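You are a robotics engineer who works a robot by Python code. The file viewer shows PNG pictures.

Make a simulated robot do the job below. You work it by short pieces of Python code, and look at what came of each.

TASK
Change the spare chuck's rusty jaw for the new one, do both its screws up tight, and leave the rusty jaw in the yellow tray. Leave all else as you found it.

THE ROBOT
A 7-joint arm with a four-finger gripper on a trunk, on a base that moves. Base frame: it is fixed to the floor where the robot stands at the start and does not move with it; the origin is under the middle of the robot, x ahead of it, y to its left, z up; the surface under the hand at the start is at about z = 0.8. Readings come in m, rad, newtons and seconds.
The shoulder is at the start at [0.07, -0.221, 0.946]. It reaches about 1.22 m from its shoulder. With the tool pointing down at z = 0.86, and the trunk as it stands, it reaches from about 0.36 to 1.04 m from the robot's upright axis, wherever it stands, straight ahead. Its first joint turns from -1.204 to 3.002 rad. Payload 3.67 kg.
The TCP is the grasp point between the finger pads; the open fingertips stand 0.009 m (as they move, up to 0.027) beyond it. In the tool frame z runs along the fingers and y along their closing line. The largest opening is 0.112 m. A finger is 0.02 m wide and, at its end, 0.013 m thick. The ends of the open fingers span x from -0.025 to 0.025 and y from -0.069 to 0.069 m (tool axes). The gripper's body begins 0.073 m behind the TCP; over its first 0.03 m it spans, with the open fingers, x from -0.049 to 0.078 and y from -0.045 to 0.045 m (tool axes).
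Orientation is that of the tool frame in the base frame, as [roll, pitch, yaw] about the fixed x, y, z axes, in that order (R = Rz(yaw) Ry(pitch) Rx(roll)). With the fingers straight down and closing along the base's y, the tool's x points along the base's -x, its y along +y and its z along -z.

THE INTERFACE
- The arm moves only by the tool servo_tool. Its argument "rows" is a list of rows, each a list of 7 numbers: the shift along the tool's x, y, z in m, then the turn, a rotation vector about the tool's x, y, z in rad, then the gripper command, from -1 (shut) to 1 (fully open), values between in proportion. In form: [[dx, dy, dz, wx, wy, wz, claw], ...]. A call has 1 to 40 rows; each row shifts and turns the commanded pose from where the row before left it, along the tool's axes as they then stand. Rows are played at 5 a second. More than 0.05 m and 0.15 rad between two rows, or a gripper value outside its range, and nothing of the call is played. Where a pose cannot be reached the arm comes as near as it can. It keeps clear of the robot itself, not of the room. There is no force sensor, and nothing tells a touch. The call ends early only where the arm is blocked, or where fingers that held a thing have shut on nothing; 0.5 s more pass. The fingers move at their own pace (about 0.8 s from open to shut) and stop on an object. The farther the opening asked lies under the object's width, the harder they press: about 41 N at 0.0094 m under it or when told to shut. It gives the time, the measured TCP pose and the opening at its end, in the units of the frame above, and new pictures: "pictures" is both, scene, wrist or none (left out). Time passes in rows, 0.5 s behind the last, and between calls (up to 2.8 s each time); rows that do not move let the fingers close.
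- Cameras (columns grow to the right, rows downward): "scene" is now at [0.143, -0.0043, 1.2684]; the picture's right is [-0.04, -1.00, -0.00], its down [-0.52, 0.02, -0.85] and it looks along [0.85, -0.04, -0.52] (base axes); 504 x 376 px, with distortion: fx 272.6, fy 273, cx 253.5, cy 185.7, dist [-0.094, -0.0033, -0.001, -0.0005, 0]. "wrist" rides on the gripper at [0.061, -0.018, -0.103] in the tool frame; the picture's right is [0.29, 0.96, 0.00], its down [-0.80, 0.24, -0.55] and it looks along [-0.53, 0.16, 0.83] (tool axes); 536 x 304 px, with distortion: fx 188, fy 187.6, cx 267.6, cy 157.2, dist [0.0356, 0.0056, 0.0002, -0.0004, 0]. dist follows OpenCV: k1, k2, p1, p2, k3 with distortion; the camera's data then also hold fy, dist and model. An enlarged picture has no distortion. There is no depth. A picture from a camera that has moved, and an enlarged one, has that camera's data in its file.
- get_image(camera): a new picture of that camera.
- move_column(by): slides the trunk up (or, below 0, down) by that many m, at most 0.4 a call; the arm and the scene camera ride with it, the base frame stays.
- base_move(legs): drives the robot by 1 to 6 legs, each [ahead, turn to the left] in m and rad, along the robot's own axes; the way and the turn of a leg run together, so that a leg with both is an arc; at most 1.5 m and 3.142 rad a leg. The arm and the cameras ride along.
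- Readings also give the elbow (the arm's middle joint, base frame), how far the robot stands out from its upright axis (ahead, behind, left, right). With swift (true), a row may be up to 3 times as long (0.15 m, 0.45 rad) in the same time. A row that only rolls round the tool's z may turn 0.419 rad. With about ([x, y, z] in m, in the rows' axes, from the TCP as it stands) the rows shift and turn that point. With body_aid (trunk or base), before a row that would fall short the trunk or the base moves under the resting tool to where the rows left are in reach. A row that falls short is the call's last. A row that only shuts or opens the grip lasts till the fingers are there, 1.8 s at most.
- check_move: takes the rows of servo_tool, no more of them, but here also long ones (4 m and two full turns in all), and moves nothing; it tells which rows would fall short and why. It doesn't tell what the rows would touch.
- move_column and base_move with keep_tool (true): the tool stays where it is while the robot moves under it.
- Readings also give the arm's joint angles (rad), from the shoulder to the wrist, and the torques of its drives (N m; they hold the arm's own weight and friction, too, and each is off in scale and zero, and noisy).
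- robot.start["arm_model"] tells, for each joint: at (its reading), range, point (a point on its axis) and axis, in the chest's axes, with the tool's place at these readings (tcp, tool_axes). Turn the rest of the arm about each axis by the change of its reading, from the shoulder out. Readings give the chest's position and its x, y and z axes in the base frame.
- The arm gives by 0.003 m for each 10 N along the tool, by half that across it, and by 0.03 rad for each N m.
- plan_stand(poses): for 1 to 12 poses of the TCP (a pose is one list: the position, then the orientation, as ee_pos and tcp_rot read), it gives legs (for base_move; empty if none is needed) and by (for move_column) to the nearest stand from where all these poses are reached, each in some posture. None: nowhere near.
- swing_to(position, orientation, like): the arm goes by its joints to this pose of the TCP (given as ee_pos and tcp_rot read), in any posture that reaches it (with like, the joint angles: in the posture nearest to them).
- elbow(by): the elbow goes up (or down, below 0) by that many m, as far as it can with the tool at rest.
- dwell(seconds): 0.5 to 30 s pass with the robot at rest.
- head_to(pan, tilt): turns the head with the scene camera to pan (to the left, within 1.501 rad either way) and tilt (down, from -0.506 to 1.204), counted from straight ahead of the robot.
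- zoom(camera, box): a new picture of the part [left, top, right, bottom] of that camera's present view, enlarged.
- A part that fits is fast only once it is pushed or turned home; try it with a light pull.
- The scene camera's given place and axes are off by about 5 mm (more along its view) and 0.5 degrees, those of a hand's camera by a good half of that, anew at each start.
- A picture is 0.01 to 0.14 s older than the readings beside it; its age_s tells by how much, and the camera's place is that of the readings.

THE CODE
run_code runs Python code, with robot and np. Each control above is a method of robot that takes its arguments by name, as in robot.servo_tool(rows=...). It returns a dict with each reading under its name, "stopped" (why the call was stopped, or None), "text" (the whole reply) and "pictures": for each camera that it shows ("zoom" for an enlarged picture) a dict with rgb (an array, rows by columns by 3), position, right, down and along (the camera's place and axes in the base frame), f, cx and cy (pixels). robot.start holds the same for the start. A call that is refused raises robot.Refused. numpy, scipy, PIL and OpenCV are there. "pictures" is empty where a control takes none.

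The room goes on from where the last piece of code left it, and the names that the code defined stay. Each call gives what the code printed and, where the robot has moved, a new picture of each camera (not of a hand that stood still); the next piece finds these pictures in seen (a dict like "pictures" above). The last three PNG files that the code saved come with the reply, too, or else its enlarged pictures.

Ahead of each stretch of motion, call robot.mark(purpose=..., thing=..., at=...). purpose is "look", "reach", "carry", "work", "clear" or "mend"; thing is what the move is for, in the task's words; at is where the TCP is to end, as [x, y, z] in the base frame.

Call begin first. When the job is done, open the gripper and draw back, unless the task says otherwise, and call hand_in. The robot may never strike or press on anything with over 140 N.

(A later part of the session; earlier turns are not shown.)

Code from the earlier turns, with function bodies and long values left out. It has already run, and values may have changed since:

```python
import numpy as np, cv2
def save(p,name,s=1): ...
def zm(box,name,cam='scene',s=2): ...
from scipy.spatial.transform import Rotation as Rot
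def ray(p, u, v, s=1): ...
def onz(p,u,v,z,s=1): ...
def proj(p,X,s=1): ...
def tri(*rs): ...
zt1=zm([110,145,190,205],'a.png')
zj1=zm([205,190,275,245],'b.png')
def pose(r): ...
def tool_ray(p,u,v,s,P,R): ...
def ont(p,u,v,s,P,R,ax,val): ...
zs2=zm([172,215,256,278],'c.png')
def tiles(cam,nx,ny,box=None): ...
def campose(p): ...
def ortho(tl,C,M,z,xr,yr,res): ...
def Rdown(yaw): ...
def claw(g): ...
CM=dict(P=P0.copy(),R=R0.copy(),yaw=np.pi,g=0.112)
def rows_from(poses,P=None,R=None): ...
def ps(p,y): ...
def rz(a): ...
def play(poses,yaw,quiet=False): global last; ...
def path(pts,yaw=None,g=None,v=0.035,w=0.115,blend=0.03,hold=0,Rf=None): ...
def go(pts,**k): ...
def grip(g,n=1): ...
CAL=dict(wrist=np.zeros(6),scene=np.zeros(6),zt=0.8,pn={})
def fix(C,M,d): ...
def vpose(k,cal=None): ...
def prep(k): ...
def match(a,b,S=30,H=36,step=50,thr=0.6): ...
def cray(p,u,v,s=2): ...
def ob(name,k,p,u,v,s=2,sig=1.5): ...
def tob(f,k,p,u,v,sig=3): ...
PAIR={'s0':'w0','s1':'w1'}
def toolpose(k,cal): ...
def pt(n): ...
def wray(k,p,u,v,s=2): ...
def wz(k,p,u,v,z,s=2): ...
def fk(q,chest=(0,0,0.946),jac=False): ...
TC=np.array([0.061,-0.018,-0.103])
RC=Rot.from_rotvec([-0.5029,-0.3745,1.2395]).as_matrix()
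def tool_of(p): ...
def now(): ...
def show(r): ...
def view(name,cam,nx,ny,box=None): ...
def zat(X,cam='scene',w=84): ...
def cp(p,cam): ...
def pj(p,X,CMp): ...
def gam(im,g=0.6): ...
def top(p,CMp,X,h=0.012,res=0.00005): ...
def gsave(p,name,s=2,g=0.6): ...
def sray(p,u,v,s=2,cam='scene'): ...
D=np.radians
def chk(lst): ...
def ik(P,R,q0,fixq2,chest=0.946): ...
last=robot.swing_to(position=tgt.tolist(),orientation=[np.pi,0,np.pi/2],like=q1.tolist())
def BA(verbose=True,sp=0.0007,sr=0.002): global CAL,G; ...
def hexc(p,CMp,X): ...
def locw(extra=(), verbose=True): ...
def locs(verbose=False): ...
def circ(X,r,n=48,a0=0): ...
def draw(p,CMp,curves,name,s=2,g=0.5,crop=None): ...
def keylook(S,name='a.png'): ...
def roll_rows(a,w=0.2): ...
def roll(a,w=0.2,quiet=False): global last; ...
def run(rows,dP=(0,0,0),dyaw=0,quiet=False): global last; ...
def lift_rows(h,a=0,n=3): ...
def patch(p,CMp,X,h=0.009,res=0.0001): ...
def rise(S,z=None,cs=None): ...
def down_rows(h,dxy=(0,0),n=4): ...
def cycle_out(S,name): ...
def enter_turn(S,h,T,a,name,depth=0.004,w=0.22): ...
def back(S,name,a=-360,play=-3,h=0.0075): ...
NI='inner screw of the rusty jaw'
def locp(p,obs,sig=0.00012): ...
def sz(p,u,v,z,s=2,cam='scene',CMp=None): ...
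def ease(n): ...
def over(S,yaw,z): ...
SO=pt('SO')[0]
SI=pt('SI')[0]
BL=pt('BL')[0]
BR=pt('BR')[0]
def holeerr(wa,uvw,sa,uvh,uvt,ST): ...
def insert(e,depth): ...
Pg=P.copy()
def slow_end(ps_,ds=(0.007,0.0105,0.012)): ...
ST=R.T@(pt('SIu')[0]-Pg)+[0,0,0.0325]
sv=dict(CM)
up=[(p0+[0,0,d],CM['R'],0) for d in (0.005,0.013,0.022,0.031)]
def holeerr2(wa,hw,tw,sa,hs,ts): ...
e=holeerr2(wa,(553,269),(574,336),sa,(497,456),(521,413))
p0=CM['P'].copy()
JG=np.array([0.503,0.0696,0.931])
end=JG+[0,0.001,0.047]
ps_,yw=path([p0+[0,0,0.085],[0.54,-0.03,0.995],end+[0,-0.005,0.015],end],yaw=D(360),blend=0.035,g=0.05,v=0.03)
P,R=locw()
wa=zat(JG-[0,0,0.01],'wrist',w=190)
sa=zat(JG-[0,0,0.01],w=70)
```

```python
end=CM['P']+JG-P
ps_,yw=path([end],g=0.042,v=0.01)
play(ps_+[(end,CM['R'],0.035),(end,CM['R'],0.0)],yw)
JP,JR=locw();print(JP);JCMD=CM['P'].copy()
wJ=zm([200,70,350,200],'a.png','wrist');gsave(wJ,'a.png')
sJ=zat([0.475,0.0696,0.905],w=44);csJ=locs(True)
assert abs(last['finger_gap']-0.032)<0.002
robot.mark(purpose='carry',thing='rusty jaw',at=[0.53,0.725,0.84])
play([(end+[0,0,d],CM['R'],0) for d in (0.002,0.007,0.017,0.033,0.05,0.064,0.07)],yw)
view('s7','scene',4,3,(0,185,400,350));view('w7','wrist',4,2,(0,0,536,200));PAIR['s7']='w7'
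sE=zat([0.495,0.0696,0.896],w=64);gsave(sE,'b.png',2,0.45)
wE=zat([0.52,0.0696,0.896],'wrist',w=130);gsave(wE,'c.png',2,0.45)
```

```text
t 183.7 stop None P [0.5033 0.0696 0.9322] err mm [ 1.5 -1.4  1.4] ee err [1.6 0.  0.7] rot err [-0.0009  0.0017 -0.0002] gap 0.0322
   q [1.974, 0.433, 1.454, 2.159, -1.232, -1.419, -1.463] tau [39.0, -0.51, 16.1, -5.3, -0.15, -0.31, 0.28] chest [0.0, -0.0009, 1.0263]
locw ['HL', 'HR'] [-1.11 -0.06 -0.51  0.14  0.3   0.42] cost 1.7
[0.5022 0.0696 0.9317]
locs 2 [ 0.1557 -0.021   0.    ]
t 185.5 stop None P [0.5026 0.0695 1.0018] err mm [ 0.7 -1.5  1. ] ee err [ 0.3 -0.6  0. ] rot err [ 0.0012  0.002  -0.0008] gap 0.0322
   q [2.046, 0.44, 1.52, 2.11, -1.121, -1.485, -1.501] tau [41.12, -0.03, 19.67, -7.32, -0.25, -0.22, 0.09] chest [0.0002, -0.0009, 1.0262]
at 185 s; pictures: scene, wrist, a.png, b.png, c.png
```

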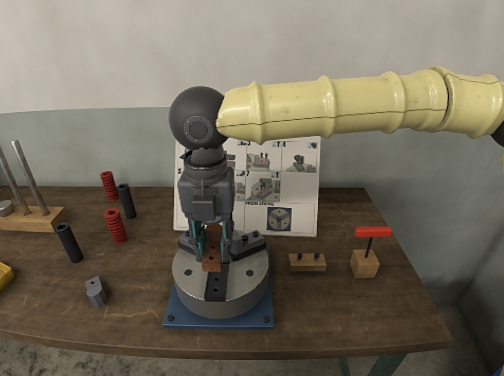

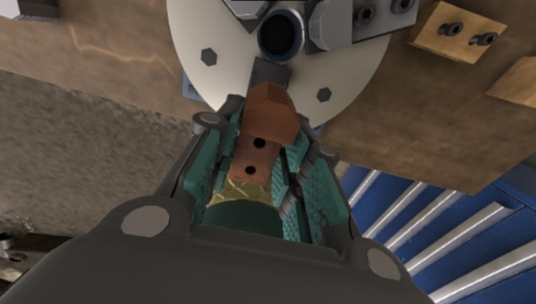

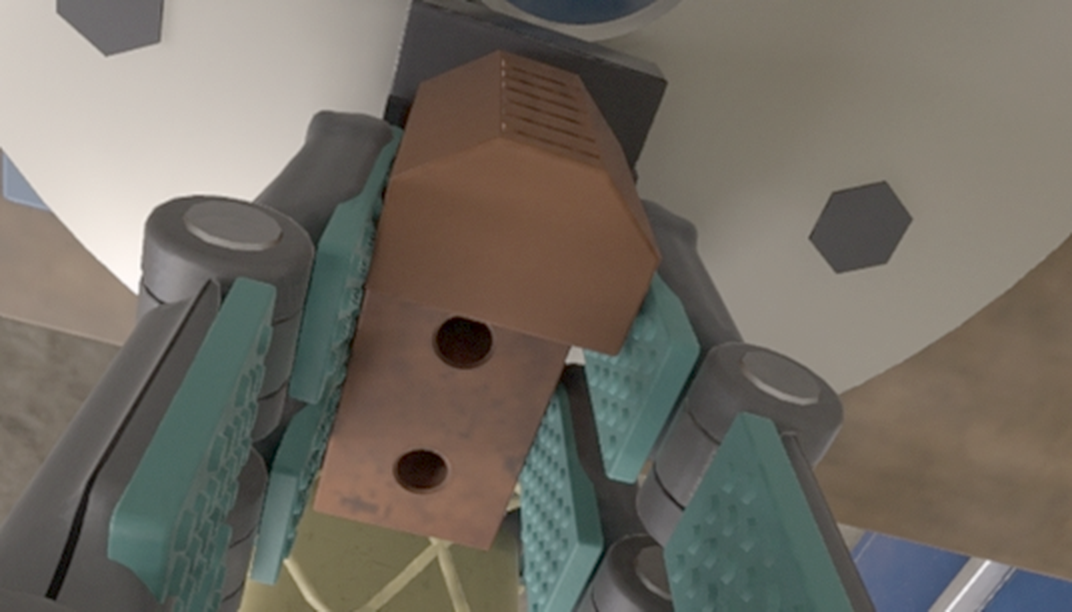

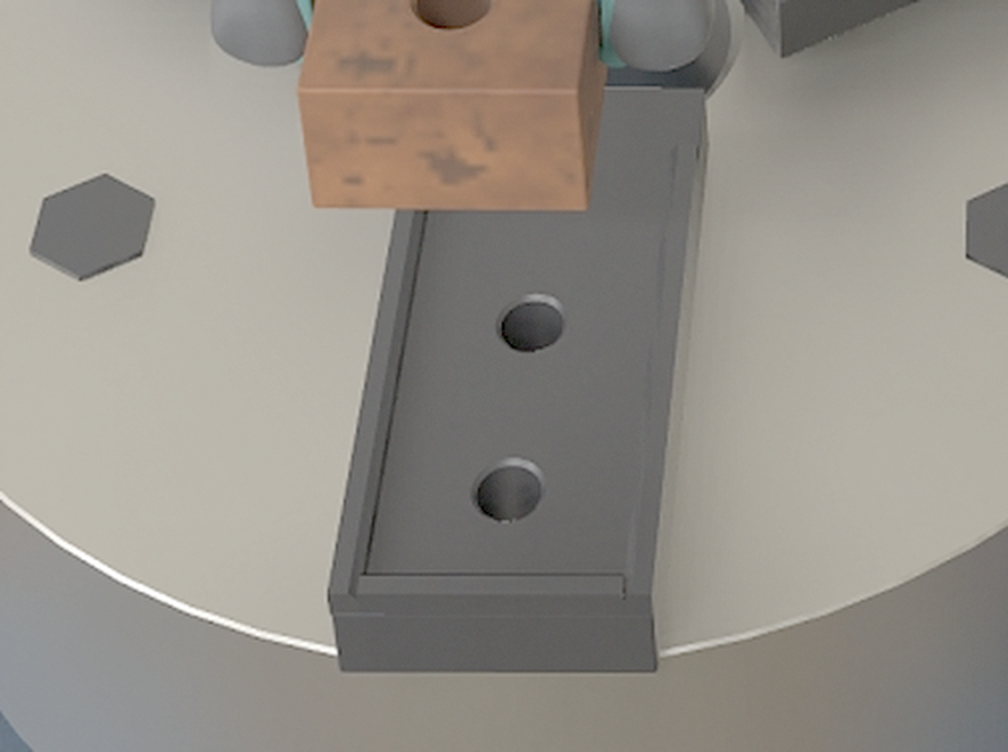

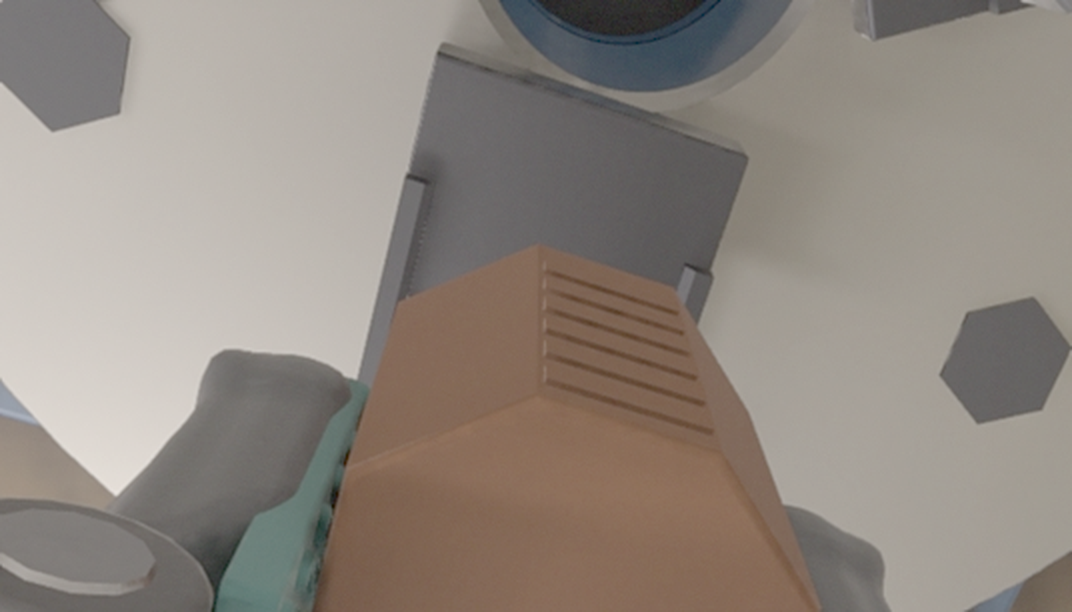

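```python
cs=locs(True)
print('thread holes',[tri((cs[0],cs[1]@cray(sE,u,v)),(S,np.array([0,0,1.]))) for u,v,S in [(531,322,SI),(508,489,SO)]])
print('rails inner top',[sz(sE,u,v,0.8999,CMp=cs) for u,v in [(358,575),(623,576),(328,594),(652,597)]])
TR=np.array([sz(zt1,u,v,0.8343) for u,v in [(372,530),(860,362),(612,122),(165,255)]]);print(TR,TR.mean(0),[sz(zt1,u,v,0.7993) for u,v in [(410,646),(875,478)]])
print('tray long axis',np.degrees(np.arctan2(*(TR[2]-TR[1])[[1,0]])))
print('new jaw',[sz(zj1,u,v,0.7993) for u,v in [(473,574),(542,571)]],[sz(zj1,u,v,0.8193) for u,v in [(407,210),(576,203)]])
print(last['stands out'],last['elbow'])
c=TR.mean(0)
for h in (0.5,0.55,0.6,0.65,0.7):
    T=lambda l:[(rz(-h)@np.array(p),y-h) for p,y in l]
    print(h,end=' ');chk(T([((c[0],c[1]-0.01,0.93),D(252)),((c[0],c[1]-0.01,0.835),D(252)),((c[0],c[1]-0.01,0.9),D(252)),((0.53,0.37,0.9),D(218)),((0.53,0.37,0.83),D(218)),((0.45,0.36,1.0),D(300))]))
```

```text
locs 2 [ 0.0128 -0.024   0.    ]
thread holes [(array([0.5024, 0.0694, 0.8968]), [6.169510291444094e-05, 6.169510291445006e-05]), (array([0.4765, 0.0694, 0.8967]), [5.739451578773742e-05, 5.7394515787756154e-05])]
rails inner top [array([0.4615, 0.086 , 0.8999]), array([0.4616, 0.0531, 0.8999]), array([0.4588, 0.0893, 0.8999]), array([0.4587, 0.0493, 0.8999])]
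[[0.4431 0.6424 0.8343]
 [0.5539 0.6066 0.8343]
 [0.6003 0.7534 0.8343]
 [0.4889 0.7882 0.8343]] [0.5216 0.6976 0.8343] [array([0.4456, 0.6451, 0.7993]), array([0.5543, 0.6094, 0.7993])]
tray long axis 72.43464230061844
new jaw [array([0.4904, 0.342 , 0.7993]), array([0.4978, 0.3326, 0.7993])] [array([0.5439, 0.3973, 0.8193]), array([0.5636, 0.3726, 0.8193])]
[0.597, 0.28, 0.3, 0.483] [0.5024, -0.4111, 1.2461]
0.5 every row is in reach
0.55 every row is in reach
0.6 every row is in reach
0.65 every row is in reach
0.7 every row is in reach
at 185 s; pictures: scene, wrist, 712_zoom.png
```

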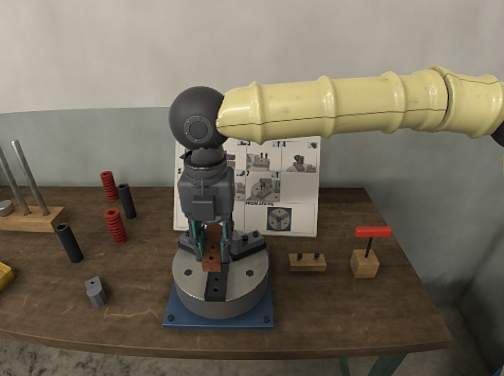

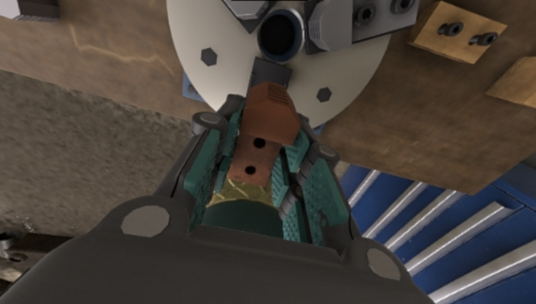

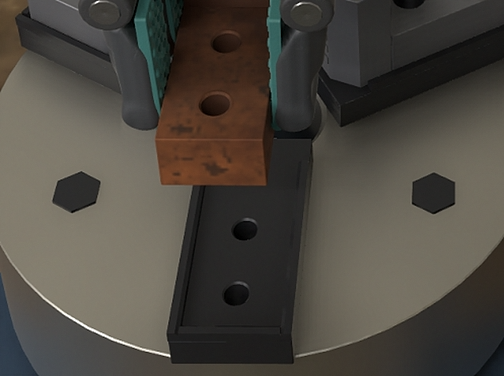

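```python
robot.mark(purpose='carry',thing='rusty jaw',at=[0.52,0.692,0.838])
b0=np.array(last['robot x, y, heading']);Pb,Rb=now()
last=robot.base_move(legs=[[0,0.55]]);print(last['text'])
P,R=now();dy=Rot.from_matrix(R@Rb.T).as_rotvec();print(P,dy,rz(dy[2])@Pb)
CM['yaw']+=dy[2];CM['R']=Rdown(CM['yaw']);CM['P']=(P+pose(last)[0])/2
view('s8','scene',5,3,(90,150,470,350))
sT=zat(TR.mean(0),w=80);gsave(sT,'a.png',2,0.8)
sN=zat([0.525,0.36,0.825],w=50);gsave(sN,'b.png',2,0.7)
match('s4','s8',S=24)
```

```text
clock: 187.4
ee_pos: [0.3928, 0.3218, 1.0007]
tcp_rot: [-3.139, 0.002, 0.547]
finger_gap: 0.0322
joint angles: [2.046, 0.442, 1.518, 2.112, -1.122, -1.484, -1.501]
joint torques: [39.78, -1.89, 18.39, -7.48, -0.07, 0.15, 0.05]
elbow: [0.6445, -0.0876, 1.2481]
trunk travel left (down, up): [-0.475, 0.365]
robot x, y, heading: [0.0029, 0.0003, 0.547]
stands out: [0.597, 0.28, 0.3, 0.484]
chest position: [0.0013, 0.0001, 1.0259]
chest axes: [[0.8535, 0.5211, -0.0002], [-0.5211, 0.8535, 0.0008], [0.0006, -0.0005, 1.0]]
head pan, tilt: [0.002, 0.55]
[0.3925 0.321  1.    ] [ 0.0001 -0.0003  0.5486] [0.3926 0.3214 1.0018]
s4 s8 166 [ 0.527 -0.56 ] [0.2887 0.2564]
at 187 s; pictures: scene, wrist, a.png, b.png
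```

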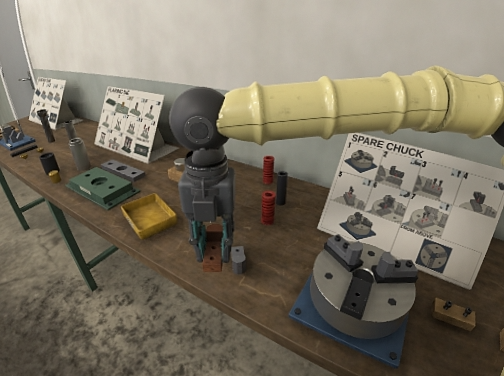

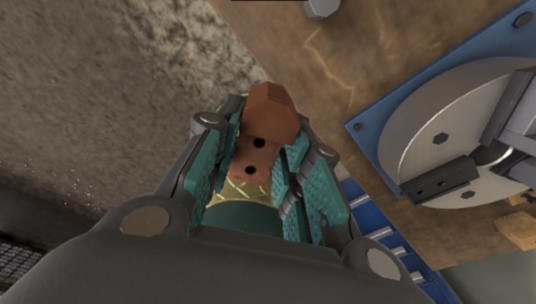

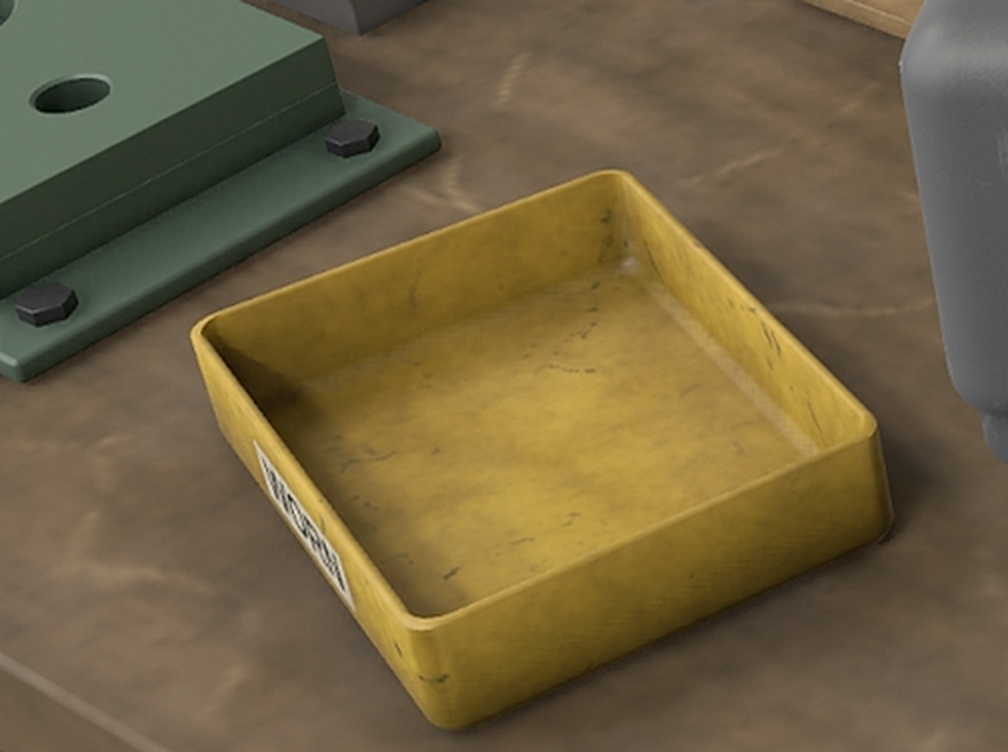

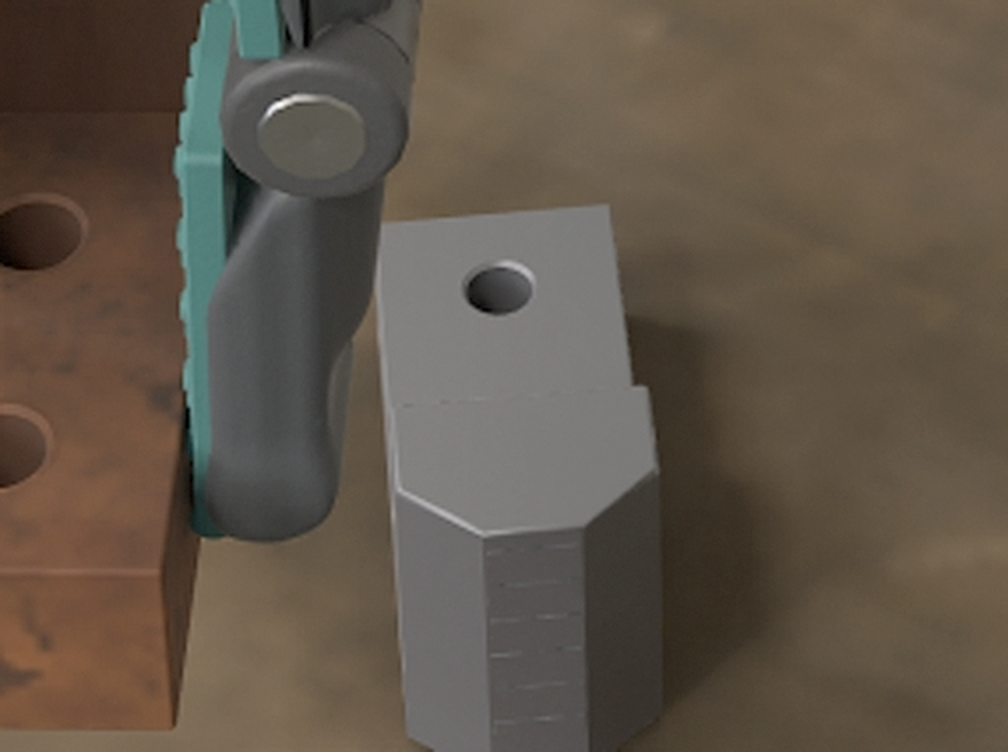

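```python
TR2=np.array([sz(sT,u,v,0.8343) for u,v in [(415,630),(880,425),(620,167),(190,326)]]);c=TR2.mean(0);print(c,TR.mean(0))
end=np.array([c[0],c[1]-0.003,0.8492])
ps_,yw=path([end+[-0.01,-0.04,0.075],end+[0,0,0.04],end],yaw=D(252),blend=0.03,v=0.03,w=0.125)
ps_=slow_end(ps_)
print(np.array([p for p,R_,g in ps_])[-12:])
t=robot.check_move(rows=rows_from(ps_))['text'];print(len(ps_),t);assert 'every row' in t
robot.mark(purpose='carry',thing='rusty jaw',at=ps_[-1][0].tolist())
play(ps_,yw)
gsave(zat(c,w=70),'a.png',2,0.8)
```

```text
[0.5221 0.698  0.8343] [0.5216 0.6976 0.8343]
[[0.4853 0.5801 0.9413]
 [0.4938 0.6038 0.9359]
 [0.5023 0.6275 0.9305]
 [0.5102 0.6507 0.9225]
 [0.5163 0.6719 0.9093]
 [0.5206 0.6889 0.8905]
 [0.5221 0.695  0.8698]
 [0.5221 0.695  0.8556]
 [0.5221 0.695  0.8492]
 [0.5221 0.695  0.8422]
 [0.5221 0.695  0.8387]
 [0.5221 0.695  0.8372]]
23 every row is in reach
t 192.4 stop None P [0.5231 0.6942 0.8385] err mm [ 1.  -0.8  1.3] ee err [1.1 0.4 1.2] rot err [0.002  0.0013 0.001 ] gap 0.0322
   q [1.888, -0.234, 1.072, 0.979, -0.974, -1.306, 0.34] tau [51.45, 7.73, 12.03, -9.5, -0.05, -0.25, 0.02] chest [0.0009, 0.0006, 1.0258]
at 192 s; pictures: scene, wrist, a.png
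```

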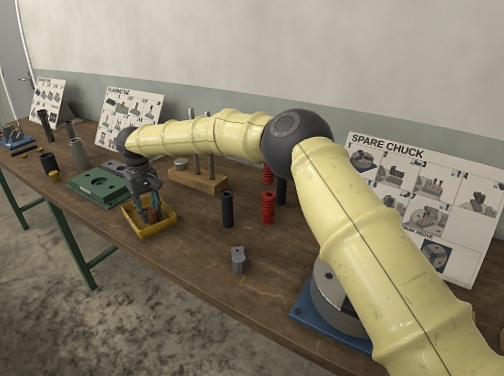

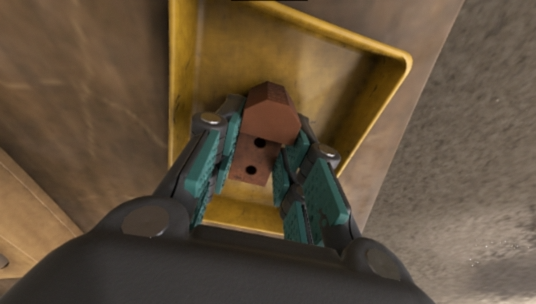

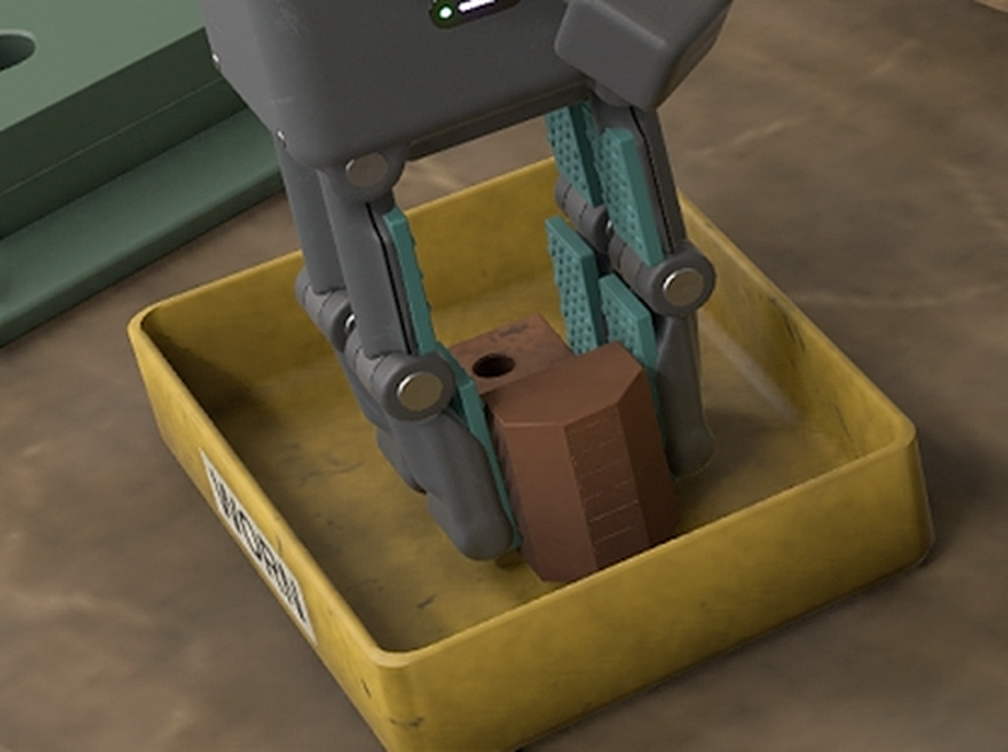

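```python
JM=dict(Tl=(-0.04,0.016,0.019),Tr=(-0.04,-0.016,0.019),HO=(-0.026,0,0.019),HI=(0,0,0.019),Nl=(0.0165,0.016,0.043),Nr=(0.0165,-0.016,0.043),Sl=(0.03,0.016,0.043),Sr=(0.03,-0.016,0.043),Fl=(0.038,0.006,0.043),Fr=(0.038,-0.006,0.043),fl=(0.038,0.006,0),fr=(0.038,-0.006,0),sl=(0.03,0.016,0),sr=(0.03,-0.016,0),tl=(-0.04,0.016,0),tr=(-0.04,-0.016,0))
JM={k:np.array(v) for k,v in JM.items()}
def fitjaw(p,uv,z0,cam='scene',CMp=None):
    A=np.array([JM[k][:2] for k in uv]);B=np.array([sz(p,*uv[k],z0+JM[k][2],cam=cam,CMp=CMp)[:2] for k in uv])
    a,b=A-A.mean(0),B-B.mean(0);th=np.arctan2((a[:,0]*b[:,1]-a[:,1]*b[:,0]).sum(),(a*b).sum());Q=rz(th)[:2,:2];t=B.mean(0)-Q@A.mean(0)
    print('jaw',t,np.degrees(th)%360,'res mm',np.round(np.linalg.norm(A@Q.T+t-B,axis=1)*1e3,2));return t,th%(2*np.pi)
nj,th=fitjaw(sN,dict(Sr=(398,487),Fr=(484,535),Fl=(585,526),Sl=(658,470),Nl=(647,386),Tl=(609,205),HO=(499,287)),0.7993)
p0=CM['P'].copy()
robot.mark(purpose='clear',thing='rusty jaw',at=(p0+[0,0,0.06]).tolist())
grip(0.05)
robot.mark(purpose='reach',thing='new jaw',at=[*nj,0.834])
end=np.array([*nj,0.892])
ps_,yw=path([p0+[0,0,0.075],[0.50,0.52,0.92],end+[0,0.005,0.02],end],yaw=th,blend=0.025,v=0.03)
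ps_=slow_end(ps_);print(np.array([p for p,R_,g in ps_])[:6])
t=robot.check_move(rows=rows_from(ps_))['text'];print(len(ps_),t);assert 'every row' in t
play(ps_,yw)
wN=zat([*nj,0.825],'wrist',w=170);gsave(wN,'a.png')
sN2=zat([*nj,0.83],w=56);gsave(sN2,'b.png',2,0.7)
gsave(zat(c,w=70),'c.png',1,0.8)
```

```text
jaw [0.5238 0.3609] 218.5357663763899 res mm [0.78 0.14 0.24 0.36 0.24 0.52 0.17]
t 192.9 stop None P [0.524  0.6963 0.8371] err mm [ 1.9  1.3 -0.1] ee err [-0.2  2.5  0.4] rot err [0.0018 0.0013 0.001 ] gap 0.0498
   q [1.888, -0.236, 1.07, 0.977, -0.974, -1.306, 0.34] tau [52.12, 7.8, 13.36, -9.64, 0.01, -0.13, 0.28] chest [0.0017, 0.0002, 1.0259]
[[0.5221 0.695  0.8498]
 [0.5221 0.695  0.8731]
 [0.5215 0.6902 0.9045]
 [0.5173 0.6571 0.9139]
 [0.5128 0.6215 0.9155]
 [0.5083 0.5859 0.9171]]
17 every row is in reach
t 196.7 stop None P [0.5241 0.3599 0.8804] err mm [ 0.3 -1.   0.4] ee err [0.3 0.7 2. ] rot err [ 0.0021  0.0002 -0.0005] gap 0.0498
   q [2.274, 0.307, 0.904, 1.943, -1.005, -1.025, 1.117] tau [41.68, -0.98, 14.8, -7.2, -0.12, 0.0, -0.08] chest [0.0003, 0.0001, 1.025]
at 197 s; pictures: scene, wrist, a.png, b.png, c.png
```

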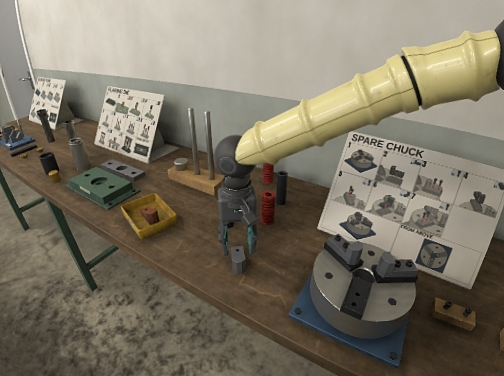

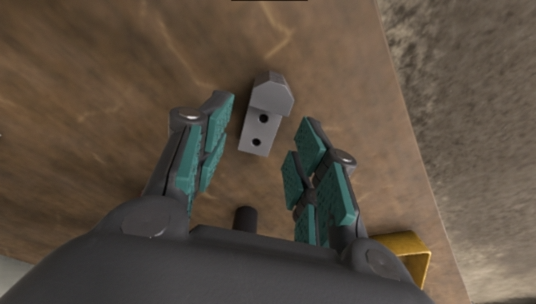

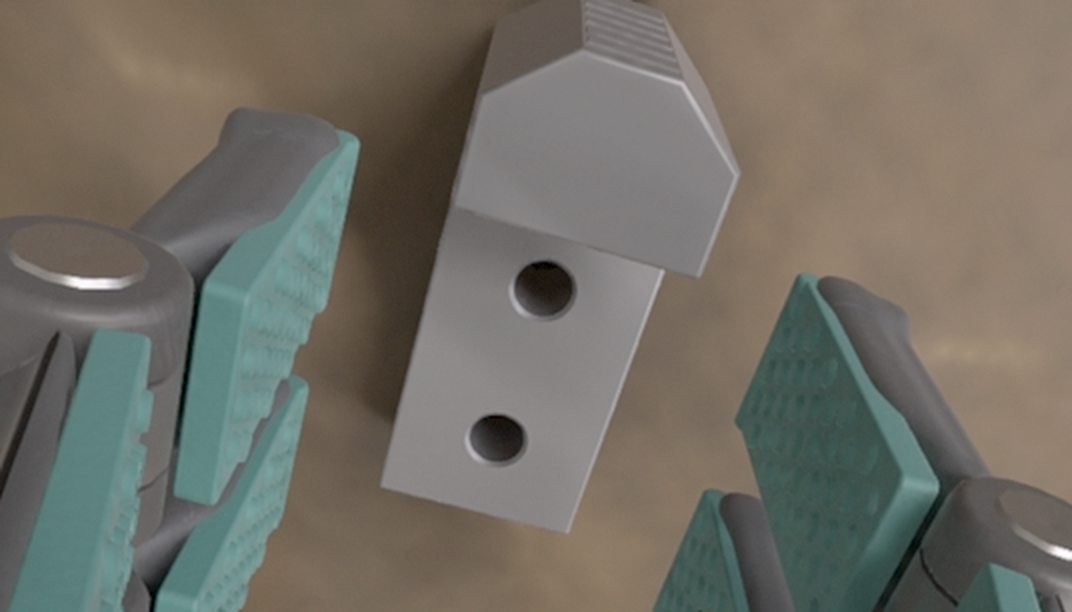

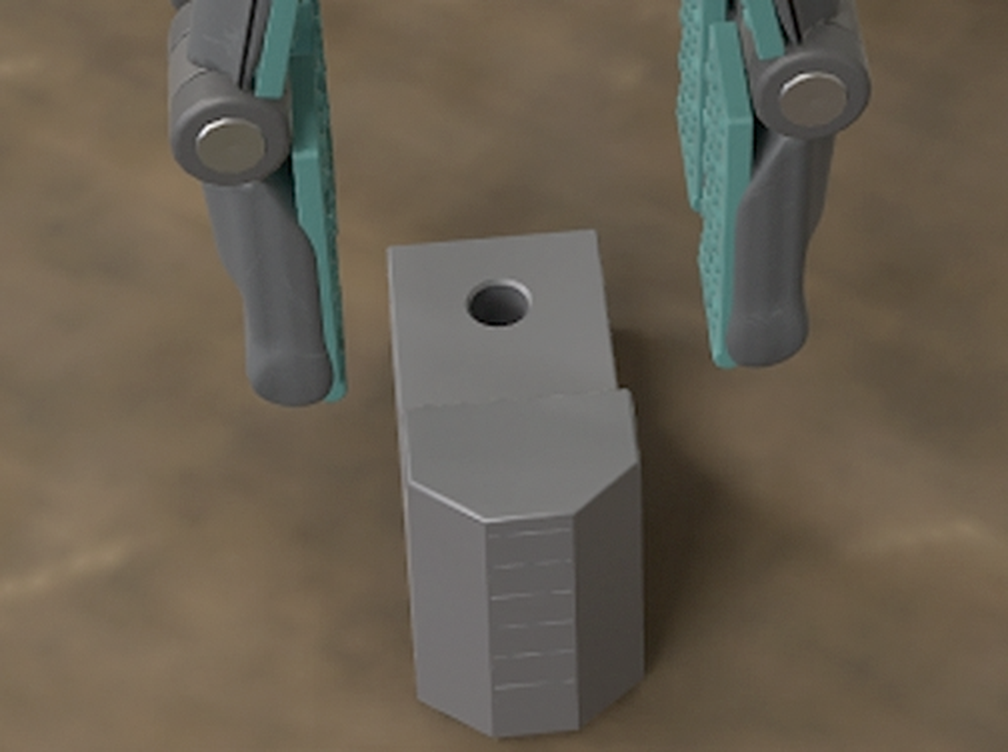

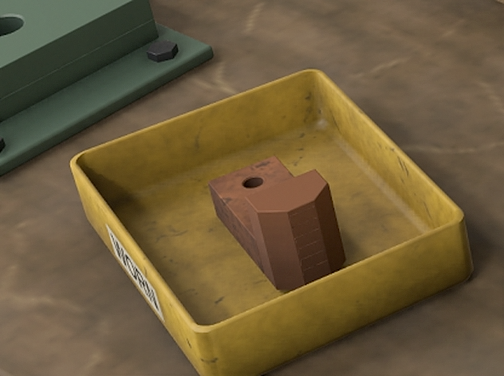

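```python
nj2,th2=fitjaw(wN,dict(Tl=(381,487),Tr=(569,533),HO=(496,440),HI=(544,290),Nl=(455,205),Nr=(699,277),Sl=(481,96),Sr=(739,174),Fl=(585,49),Fr=(684,82)),0.7993,'wrist')
P,R=now();tg=np.array([*nj2,0.8343]);end=CM['P']+tg-P
ps_,yw=path([end],yaw=th2,g=0.042,v=0.012)
play(ps_+[(end,ps_[-1][1],0.035),(end,ps_[-1][1],0.0)],yw)
wJ2=zm([200,70,350,200],'a.png','wrist');gsave(wJ2,'a.png')
```

```text
jaw [0.5227 0.3612] 218.64454027447704 res mm [0.19 0.35 0.33 0.02 0.49 0.37 0.39 0.28 0.14 0.1 ]
t 198.8 stop None P [0.5232 0.3623 0.8341] err mm [0.8 0.1 0.2] ee err [ 0.8  0.5 -1.2] rot err [ 0.0003  0.0003 -0.0027] gap 0.032
   q [2.218, 0.284, 0.874, 1.95, -1.065, -0.967, 1.154] tau [42.04, 0.03, 14.64, -7.52, -0.4, -0.16, 0.12] chest [0.0002, 0.0001, 1.0252]
at 199 s; pictures: scene, wrist, a.png
```

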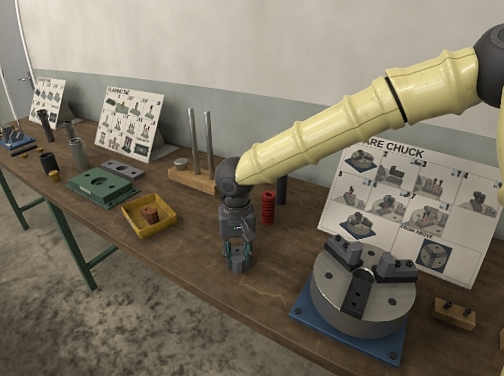

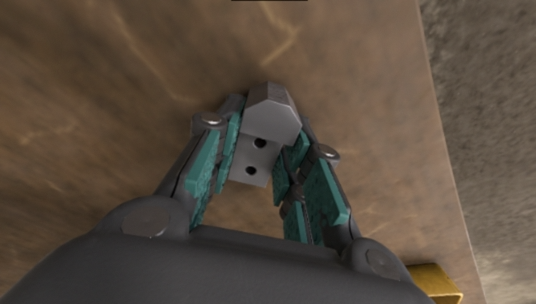

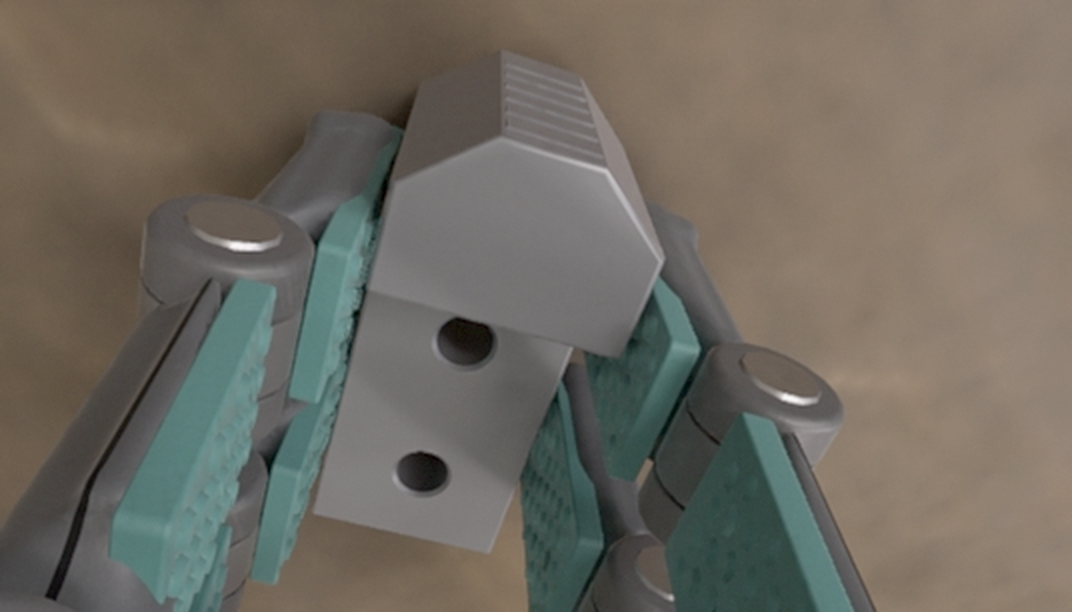

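```python
robot.mark(purpose='carry',thing='new jaw',at=JP.tolist())
p0=CM['P'].copy();hd=0.548
end=rz(hd)@np.array([0.5025,0.0696,0.982])
sv=dict(CM);up=[(p0+[0,0,d],CM['R'],0) for d in (0.004,0.012)];CM['P']=up[-1][0]
ps_,yw=path([p0+[0,0,0.04],end],yaw=D(360)+hd,blend=0.025,w=0.135);CM.update(sv)
ps_=up+ps_
t=robot.check_move(rows=rows_from(ps_))['text'];print(len(ps_),t);assert 'every row' in t
play(ps_,yw);print(last['elbow'])
assert last['elbow'][2]>1.1 and abs(last['finger_gap']-0.032)<0.001
Pb,Rb=now()
last=robot.base_move(legs=[[0,-hd]]);print(last['stopped'],last['robot x, y, heading'],last['elbow'])
P,R=now();dy=Rot.from_matrix(R@Rb.T).as_rotvec();print(P,dy,rz(dy[2])@Pb)
CM['yaw']+=dy[2];CM['R']=Rdown(CM['yaw']);CM['P']=(P+pose(last)[0])/2
P,R=locw();print(P,Rot.from_matrix(R@JR.T).as_rotvec());locs(True)
wJ3=zm([200,70,350,200],'a.png','wrist');gsave(wJ3,'a.png',1)
```

```text
25 every row is in reach
t 204.3 stop None P [0.3923 0.3204 0.9819] err mm [-0.4 -0.8 -0.1] ee err [-0.8 -0.6 -1.1] rot err [-0.0036  0.0062  0.0028] gap 0.032
   q [2.077, 0.436, 1.452, 2.128, -1.121, -1.421, -1.515] tau [38.92, -1.37, 18.82, -6.54, 0.01, -0.16, 0.09] chest [-0.0003, -0.0007, 1.026]
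[0.6361, -0.0896, 1.2591]
None [-0.0015, 0.0002, 0.006] [0.5004, -0.4099, 1.2575]
[0.5015 0.0699 0.9819] [ 0.0015 -0.0071 -0.5496] [0.5019 0.0683 0.9819]
locw ['HL', 'HR'] [-0.43  0.26 -0.13  0.31  0.21  0.87] cost 0.6
[0.5011 0.0702 0.9818] [ 0.0008 -0.0018  0.0019]
locs 2 [ 0.0273 -0.0853  0.    ]
at 207 s; pictures: scene, wrist, a.png
```

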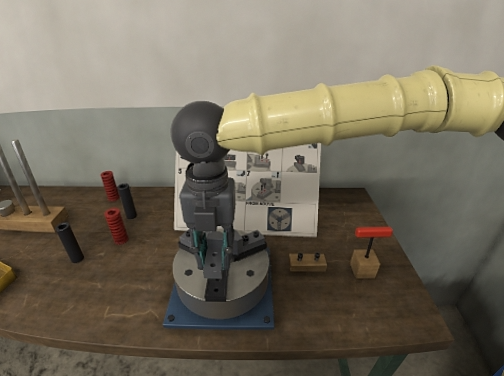

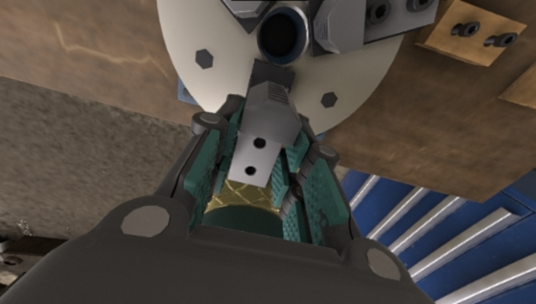

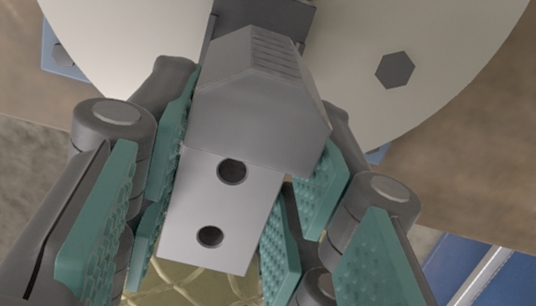

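```python
JT=JP+[0.0003,0.0001,0]
end=CM['P']+JT+[0,0,0.0075]-P
ps_,yw=path([end+[0,0,0.012]],yaw=CM['yaw']-0.0015,v=0.011)
play(slow_end(ps_),yw)
def jawlook():
    P,R=locw();print('off mm',np.round((P-JT)*1e3,2),'rot',Rot.from_matrix(R@JR.T).as_rotvec())
    cs=locs();z=zat([0.475,0.0696,0.905],w=44)
    dz=P[2]-JT[2]
    pts=np.array([np.array([0.5025,0.0695,0.8967+dz])+JM[k] for k in ('tl','tr','Tl','Tr','HO','HI')])
    draw(z,cs,[(pts,(255,0,0))],'a.png');w=zm([200,60,350,190],'b.png','wrist');gsave(w,'b.png',2,0.5)
    return P,R,z,cs
P,R,z,cs=jawlook()
```

```text
t 208.1 stop None P [0.5024 0.07   0.9395] err mm [-0.4  0.2  0.2] ee err [-0.5 -0.4  0.1] rot err [ 0.002  -0.0003  0.005 ] gap 0.032
   q [2.03, 0.431, 1.414, 2.159, -1.197, -1.381, -1.484] tau [40.44, -0.83, 18.84, -6.69, -0.04, 0.04, 0.19] chest [-0.0004, -0.001, 1.0261]
locw ['HL', 'HR'] [-0.31 -1.06 -0.33 -0.17  0.12  0.66] cost 1.6
off mm [-0.45 -0.73  7.51] rot [ 0.0026 -0.0022  0.0024]
at 208 s; pictures: scene, wrist, a.png, b.png
```

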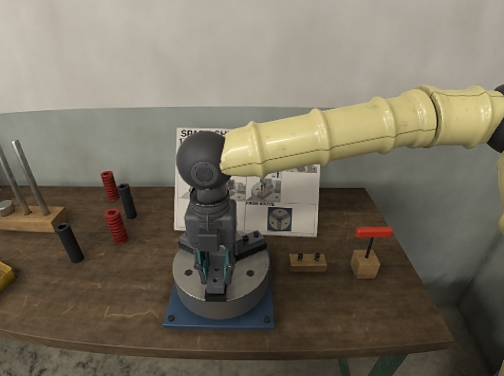

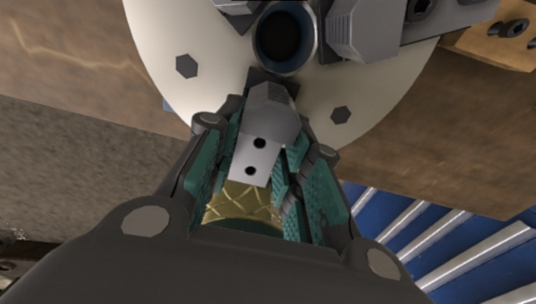

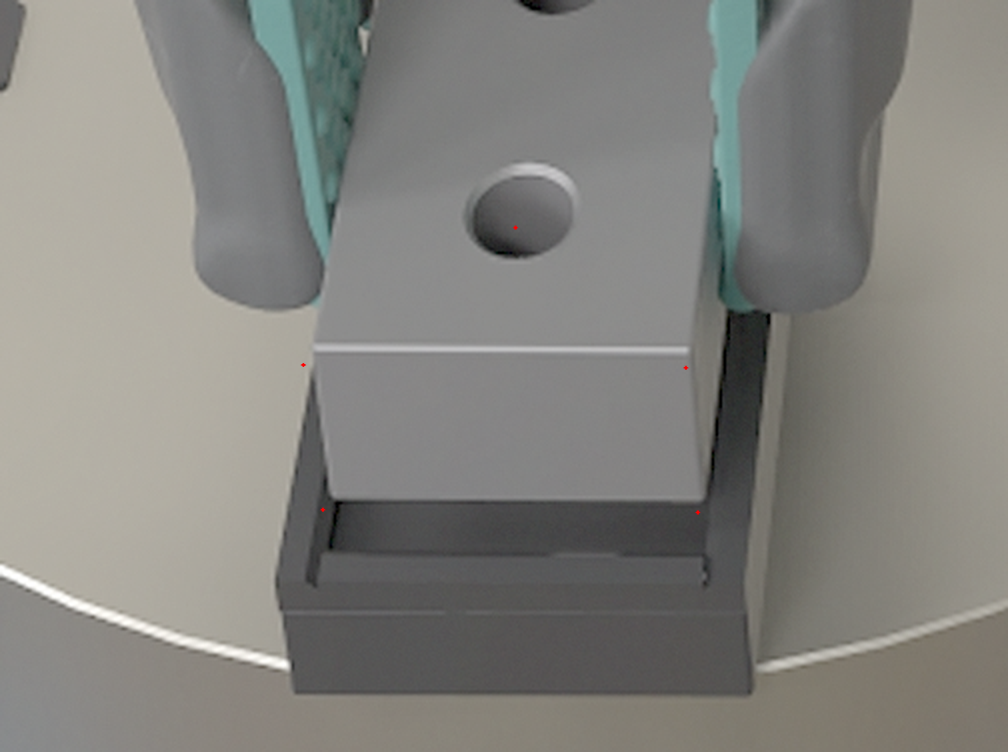

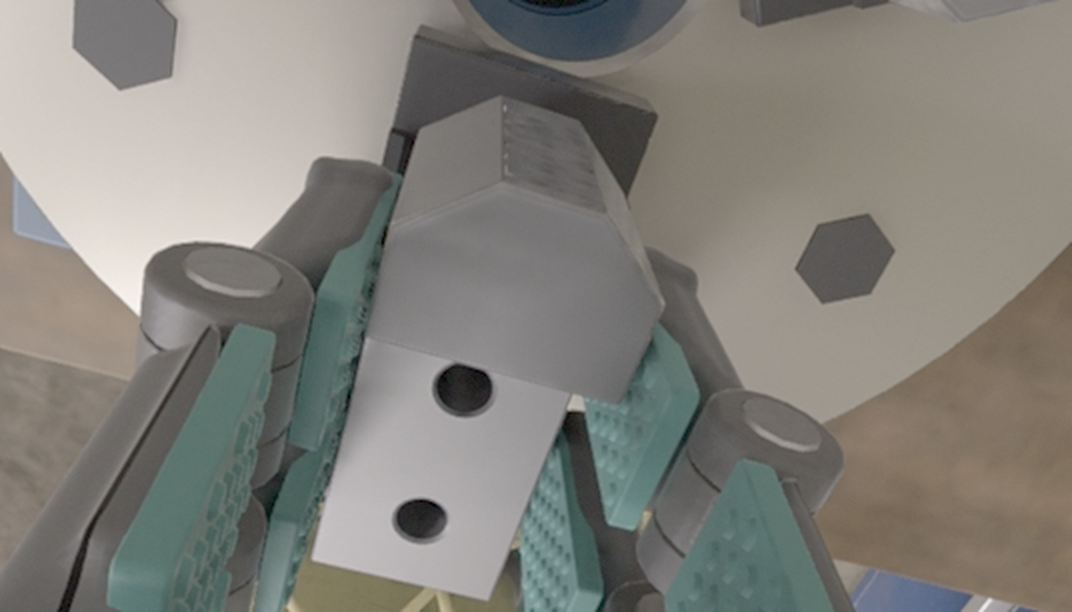

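```python
def wcam(P,R): return fix(P+R@TC,R@RC,CAL['wrist'])
w=zm([200,60,350,190],'x.png','wrist');cw=wcam(P,R)
for n,a,b in [('HO',(420,521),(522,211)),('Tl',(313,561),(314,348)),('Tr',(489,600),(691,350))]:
    print(n,tri((cw[0],cw[1]@cray(w,*a)),(cs[0],cs[1]@cray(z,*b))))
pts=np.array([np.array([0.5025,0.0695,0.8967])+JM[k] for k in ('tl','tr','Tl','Tr','HO','HI')])
import os;os.remove('x.png')
draw(sJ,csJ,[(pts,(255,0,0))],'a.png')
```

```text
HO (array([0.4767, 0.069 , 0.925 ]), [0.0002314598172531904, 0.00023145981725319138])
Tl (array([0.4628, 0.0846, 0.9249]), [9.083800691555582e-05, 9.08380069154578e-05])
Tr (array([0.463 , 0.0531, 0.9247]), [9.041465285251832e-05, 9.041465285248055e-05])
at 208 s; pictures: a.png
```

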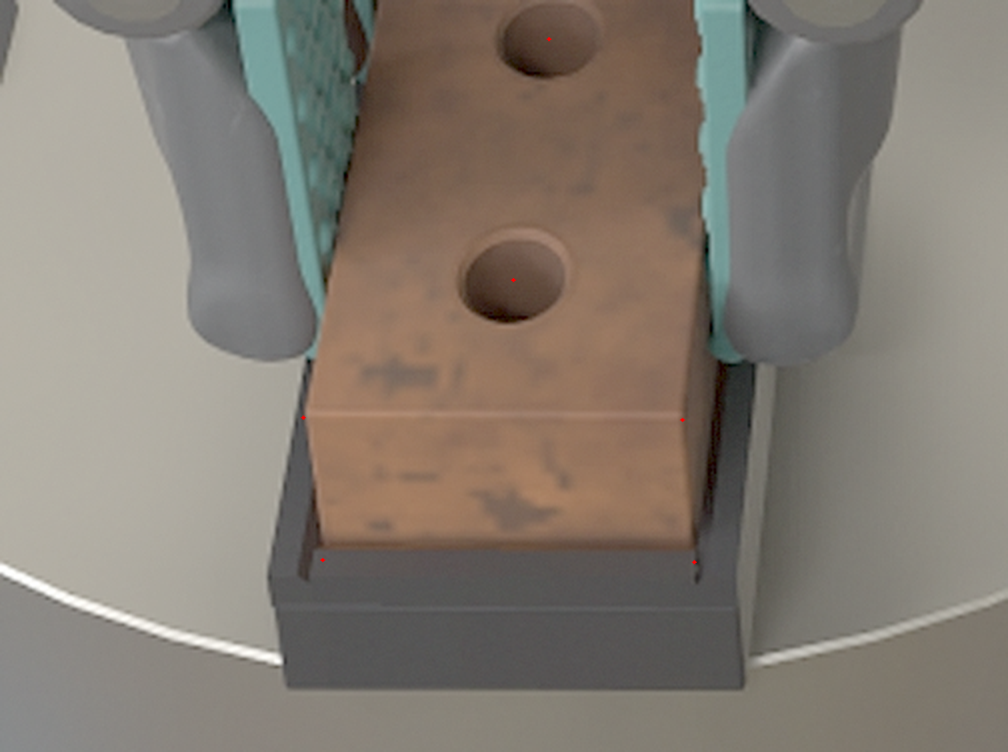

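```python
a=CM['P']+[0.0,0.0006,0]
robot.mark(purpose='carry',thing='new jaw',at=JT.tolist())
Rn=Rdown(CM['yaw']-0.002)
play([(a-[0,0,d],Rn,0) for d in (0.0015,0.0035,0.005,0.0065,0.008,0.0095)],CM['yaw']-0.002)
P,R,z,cs=jawlook()
draw(z,cs,[(pts,(255,0,0))],'a.png');
```

```text
t 209.5 stop None P [0.5021 0.0705 0.9317] err mm [-0.6  0.1  1.9] ee err [-0.8  1.2  1.3] rot err [ 0.     -0.0013  0.0097] gap 0.032
   q [2.025, 0.428, 1.401, 2.162, -1.211, -1.37, -1.48] tau [39.6, -1.13, 17.67, -5.89, -0.15, 0.22, 0.15] chest [-0.0005, -0.0009, 1.0262]
locw ['HL', 'HR'] [ 0.07 -0.68 -1.12 -0.2   0.12 -0.24] cost 1.9
off mm [-0.32  0.17 -1.11] rot [ 0.0005 -0.0032  0.0042]
at 210 s; pictures: scene, wrist, b.png, a.png
```

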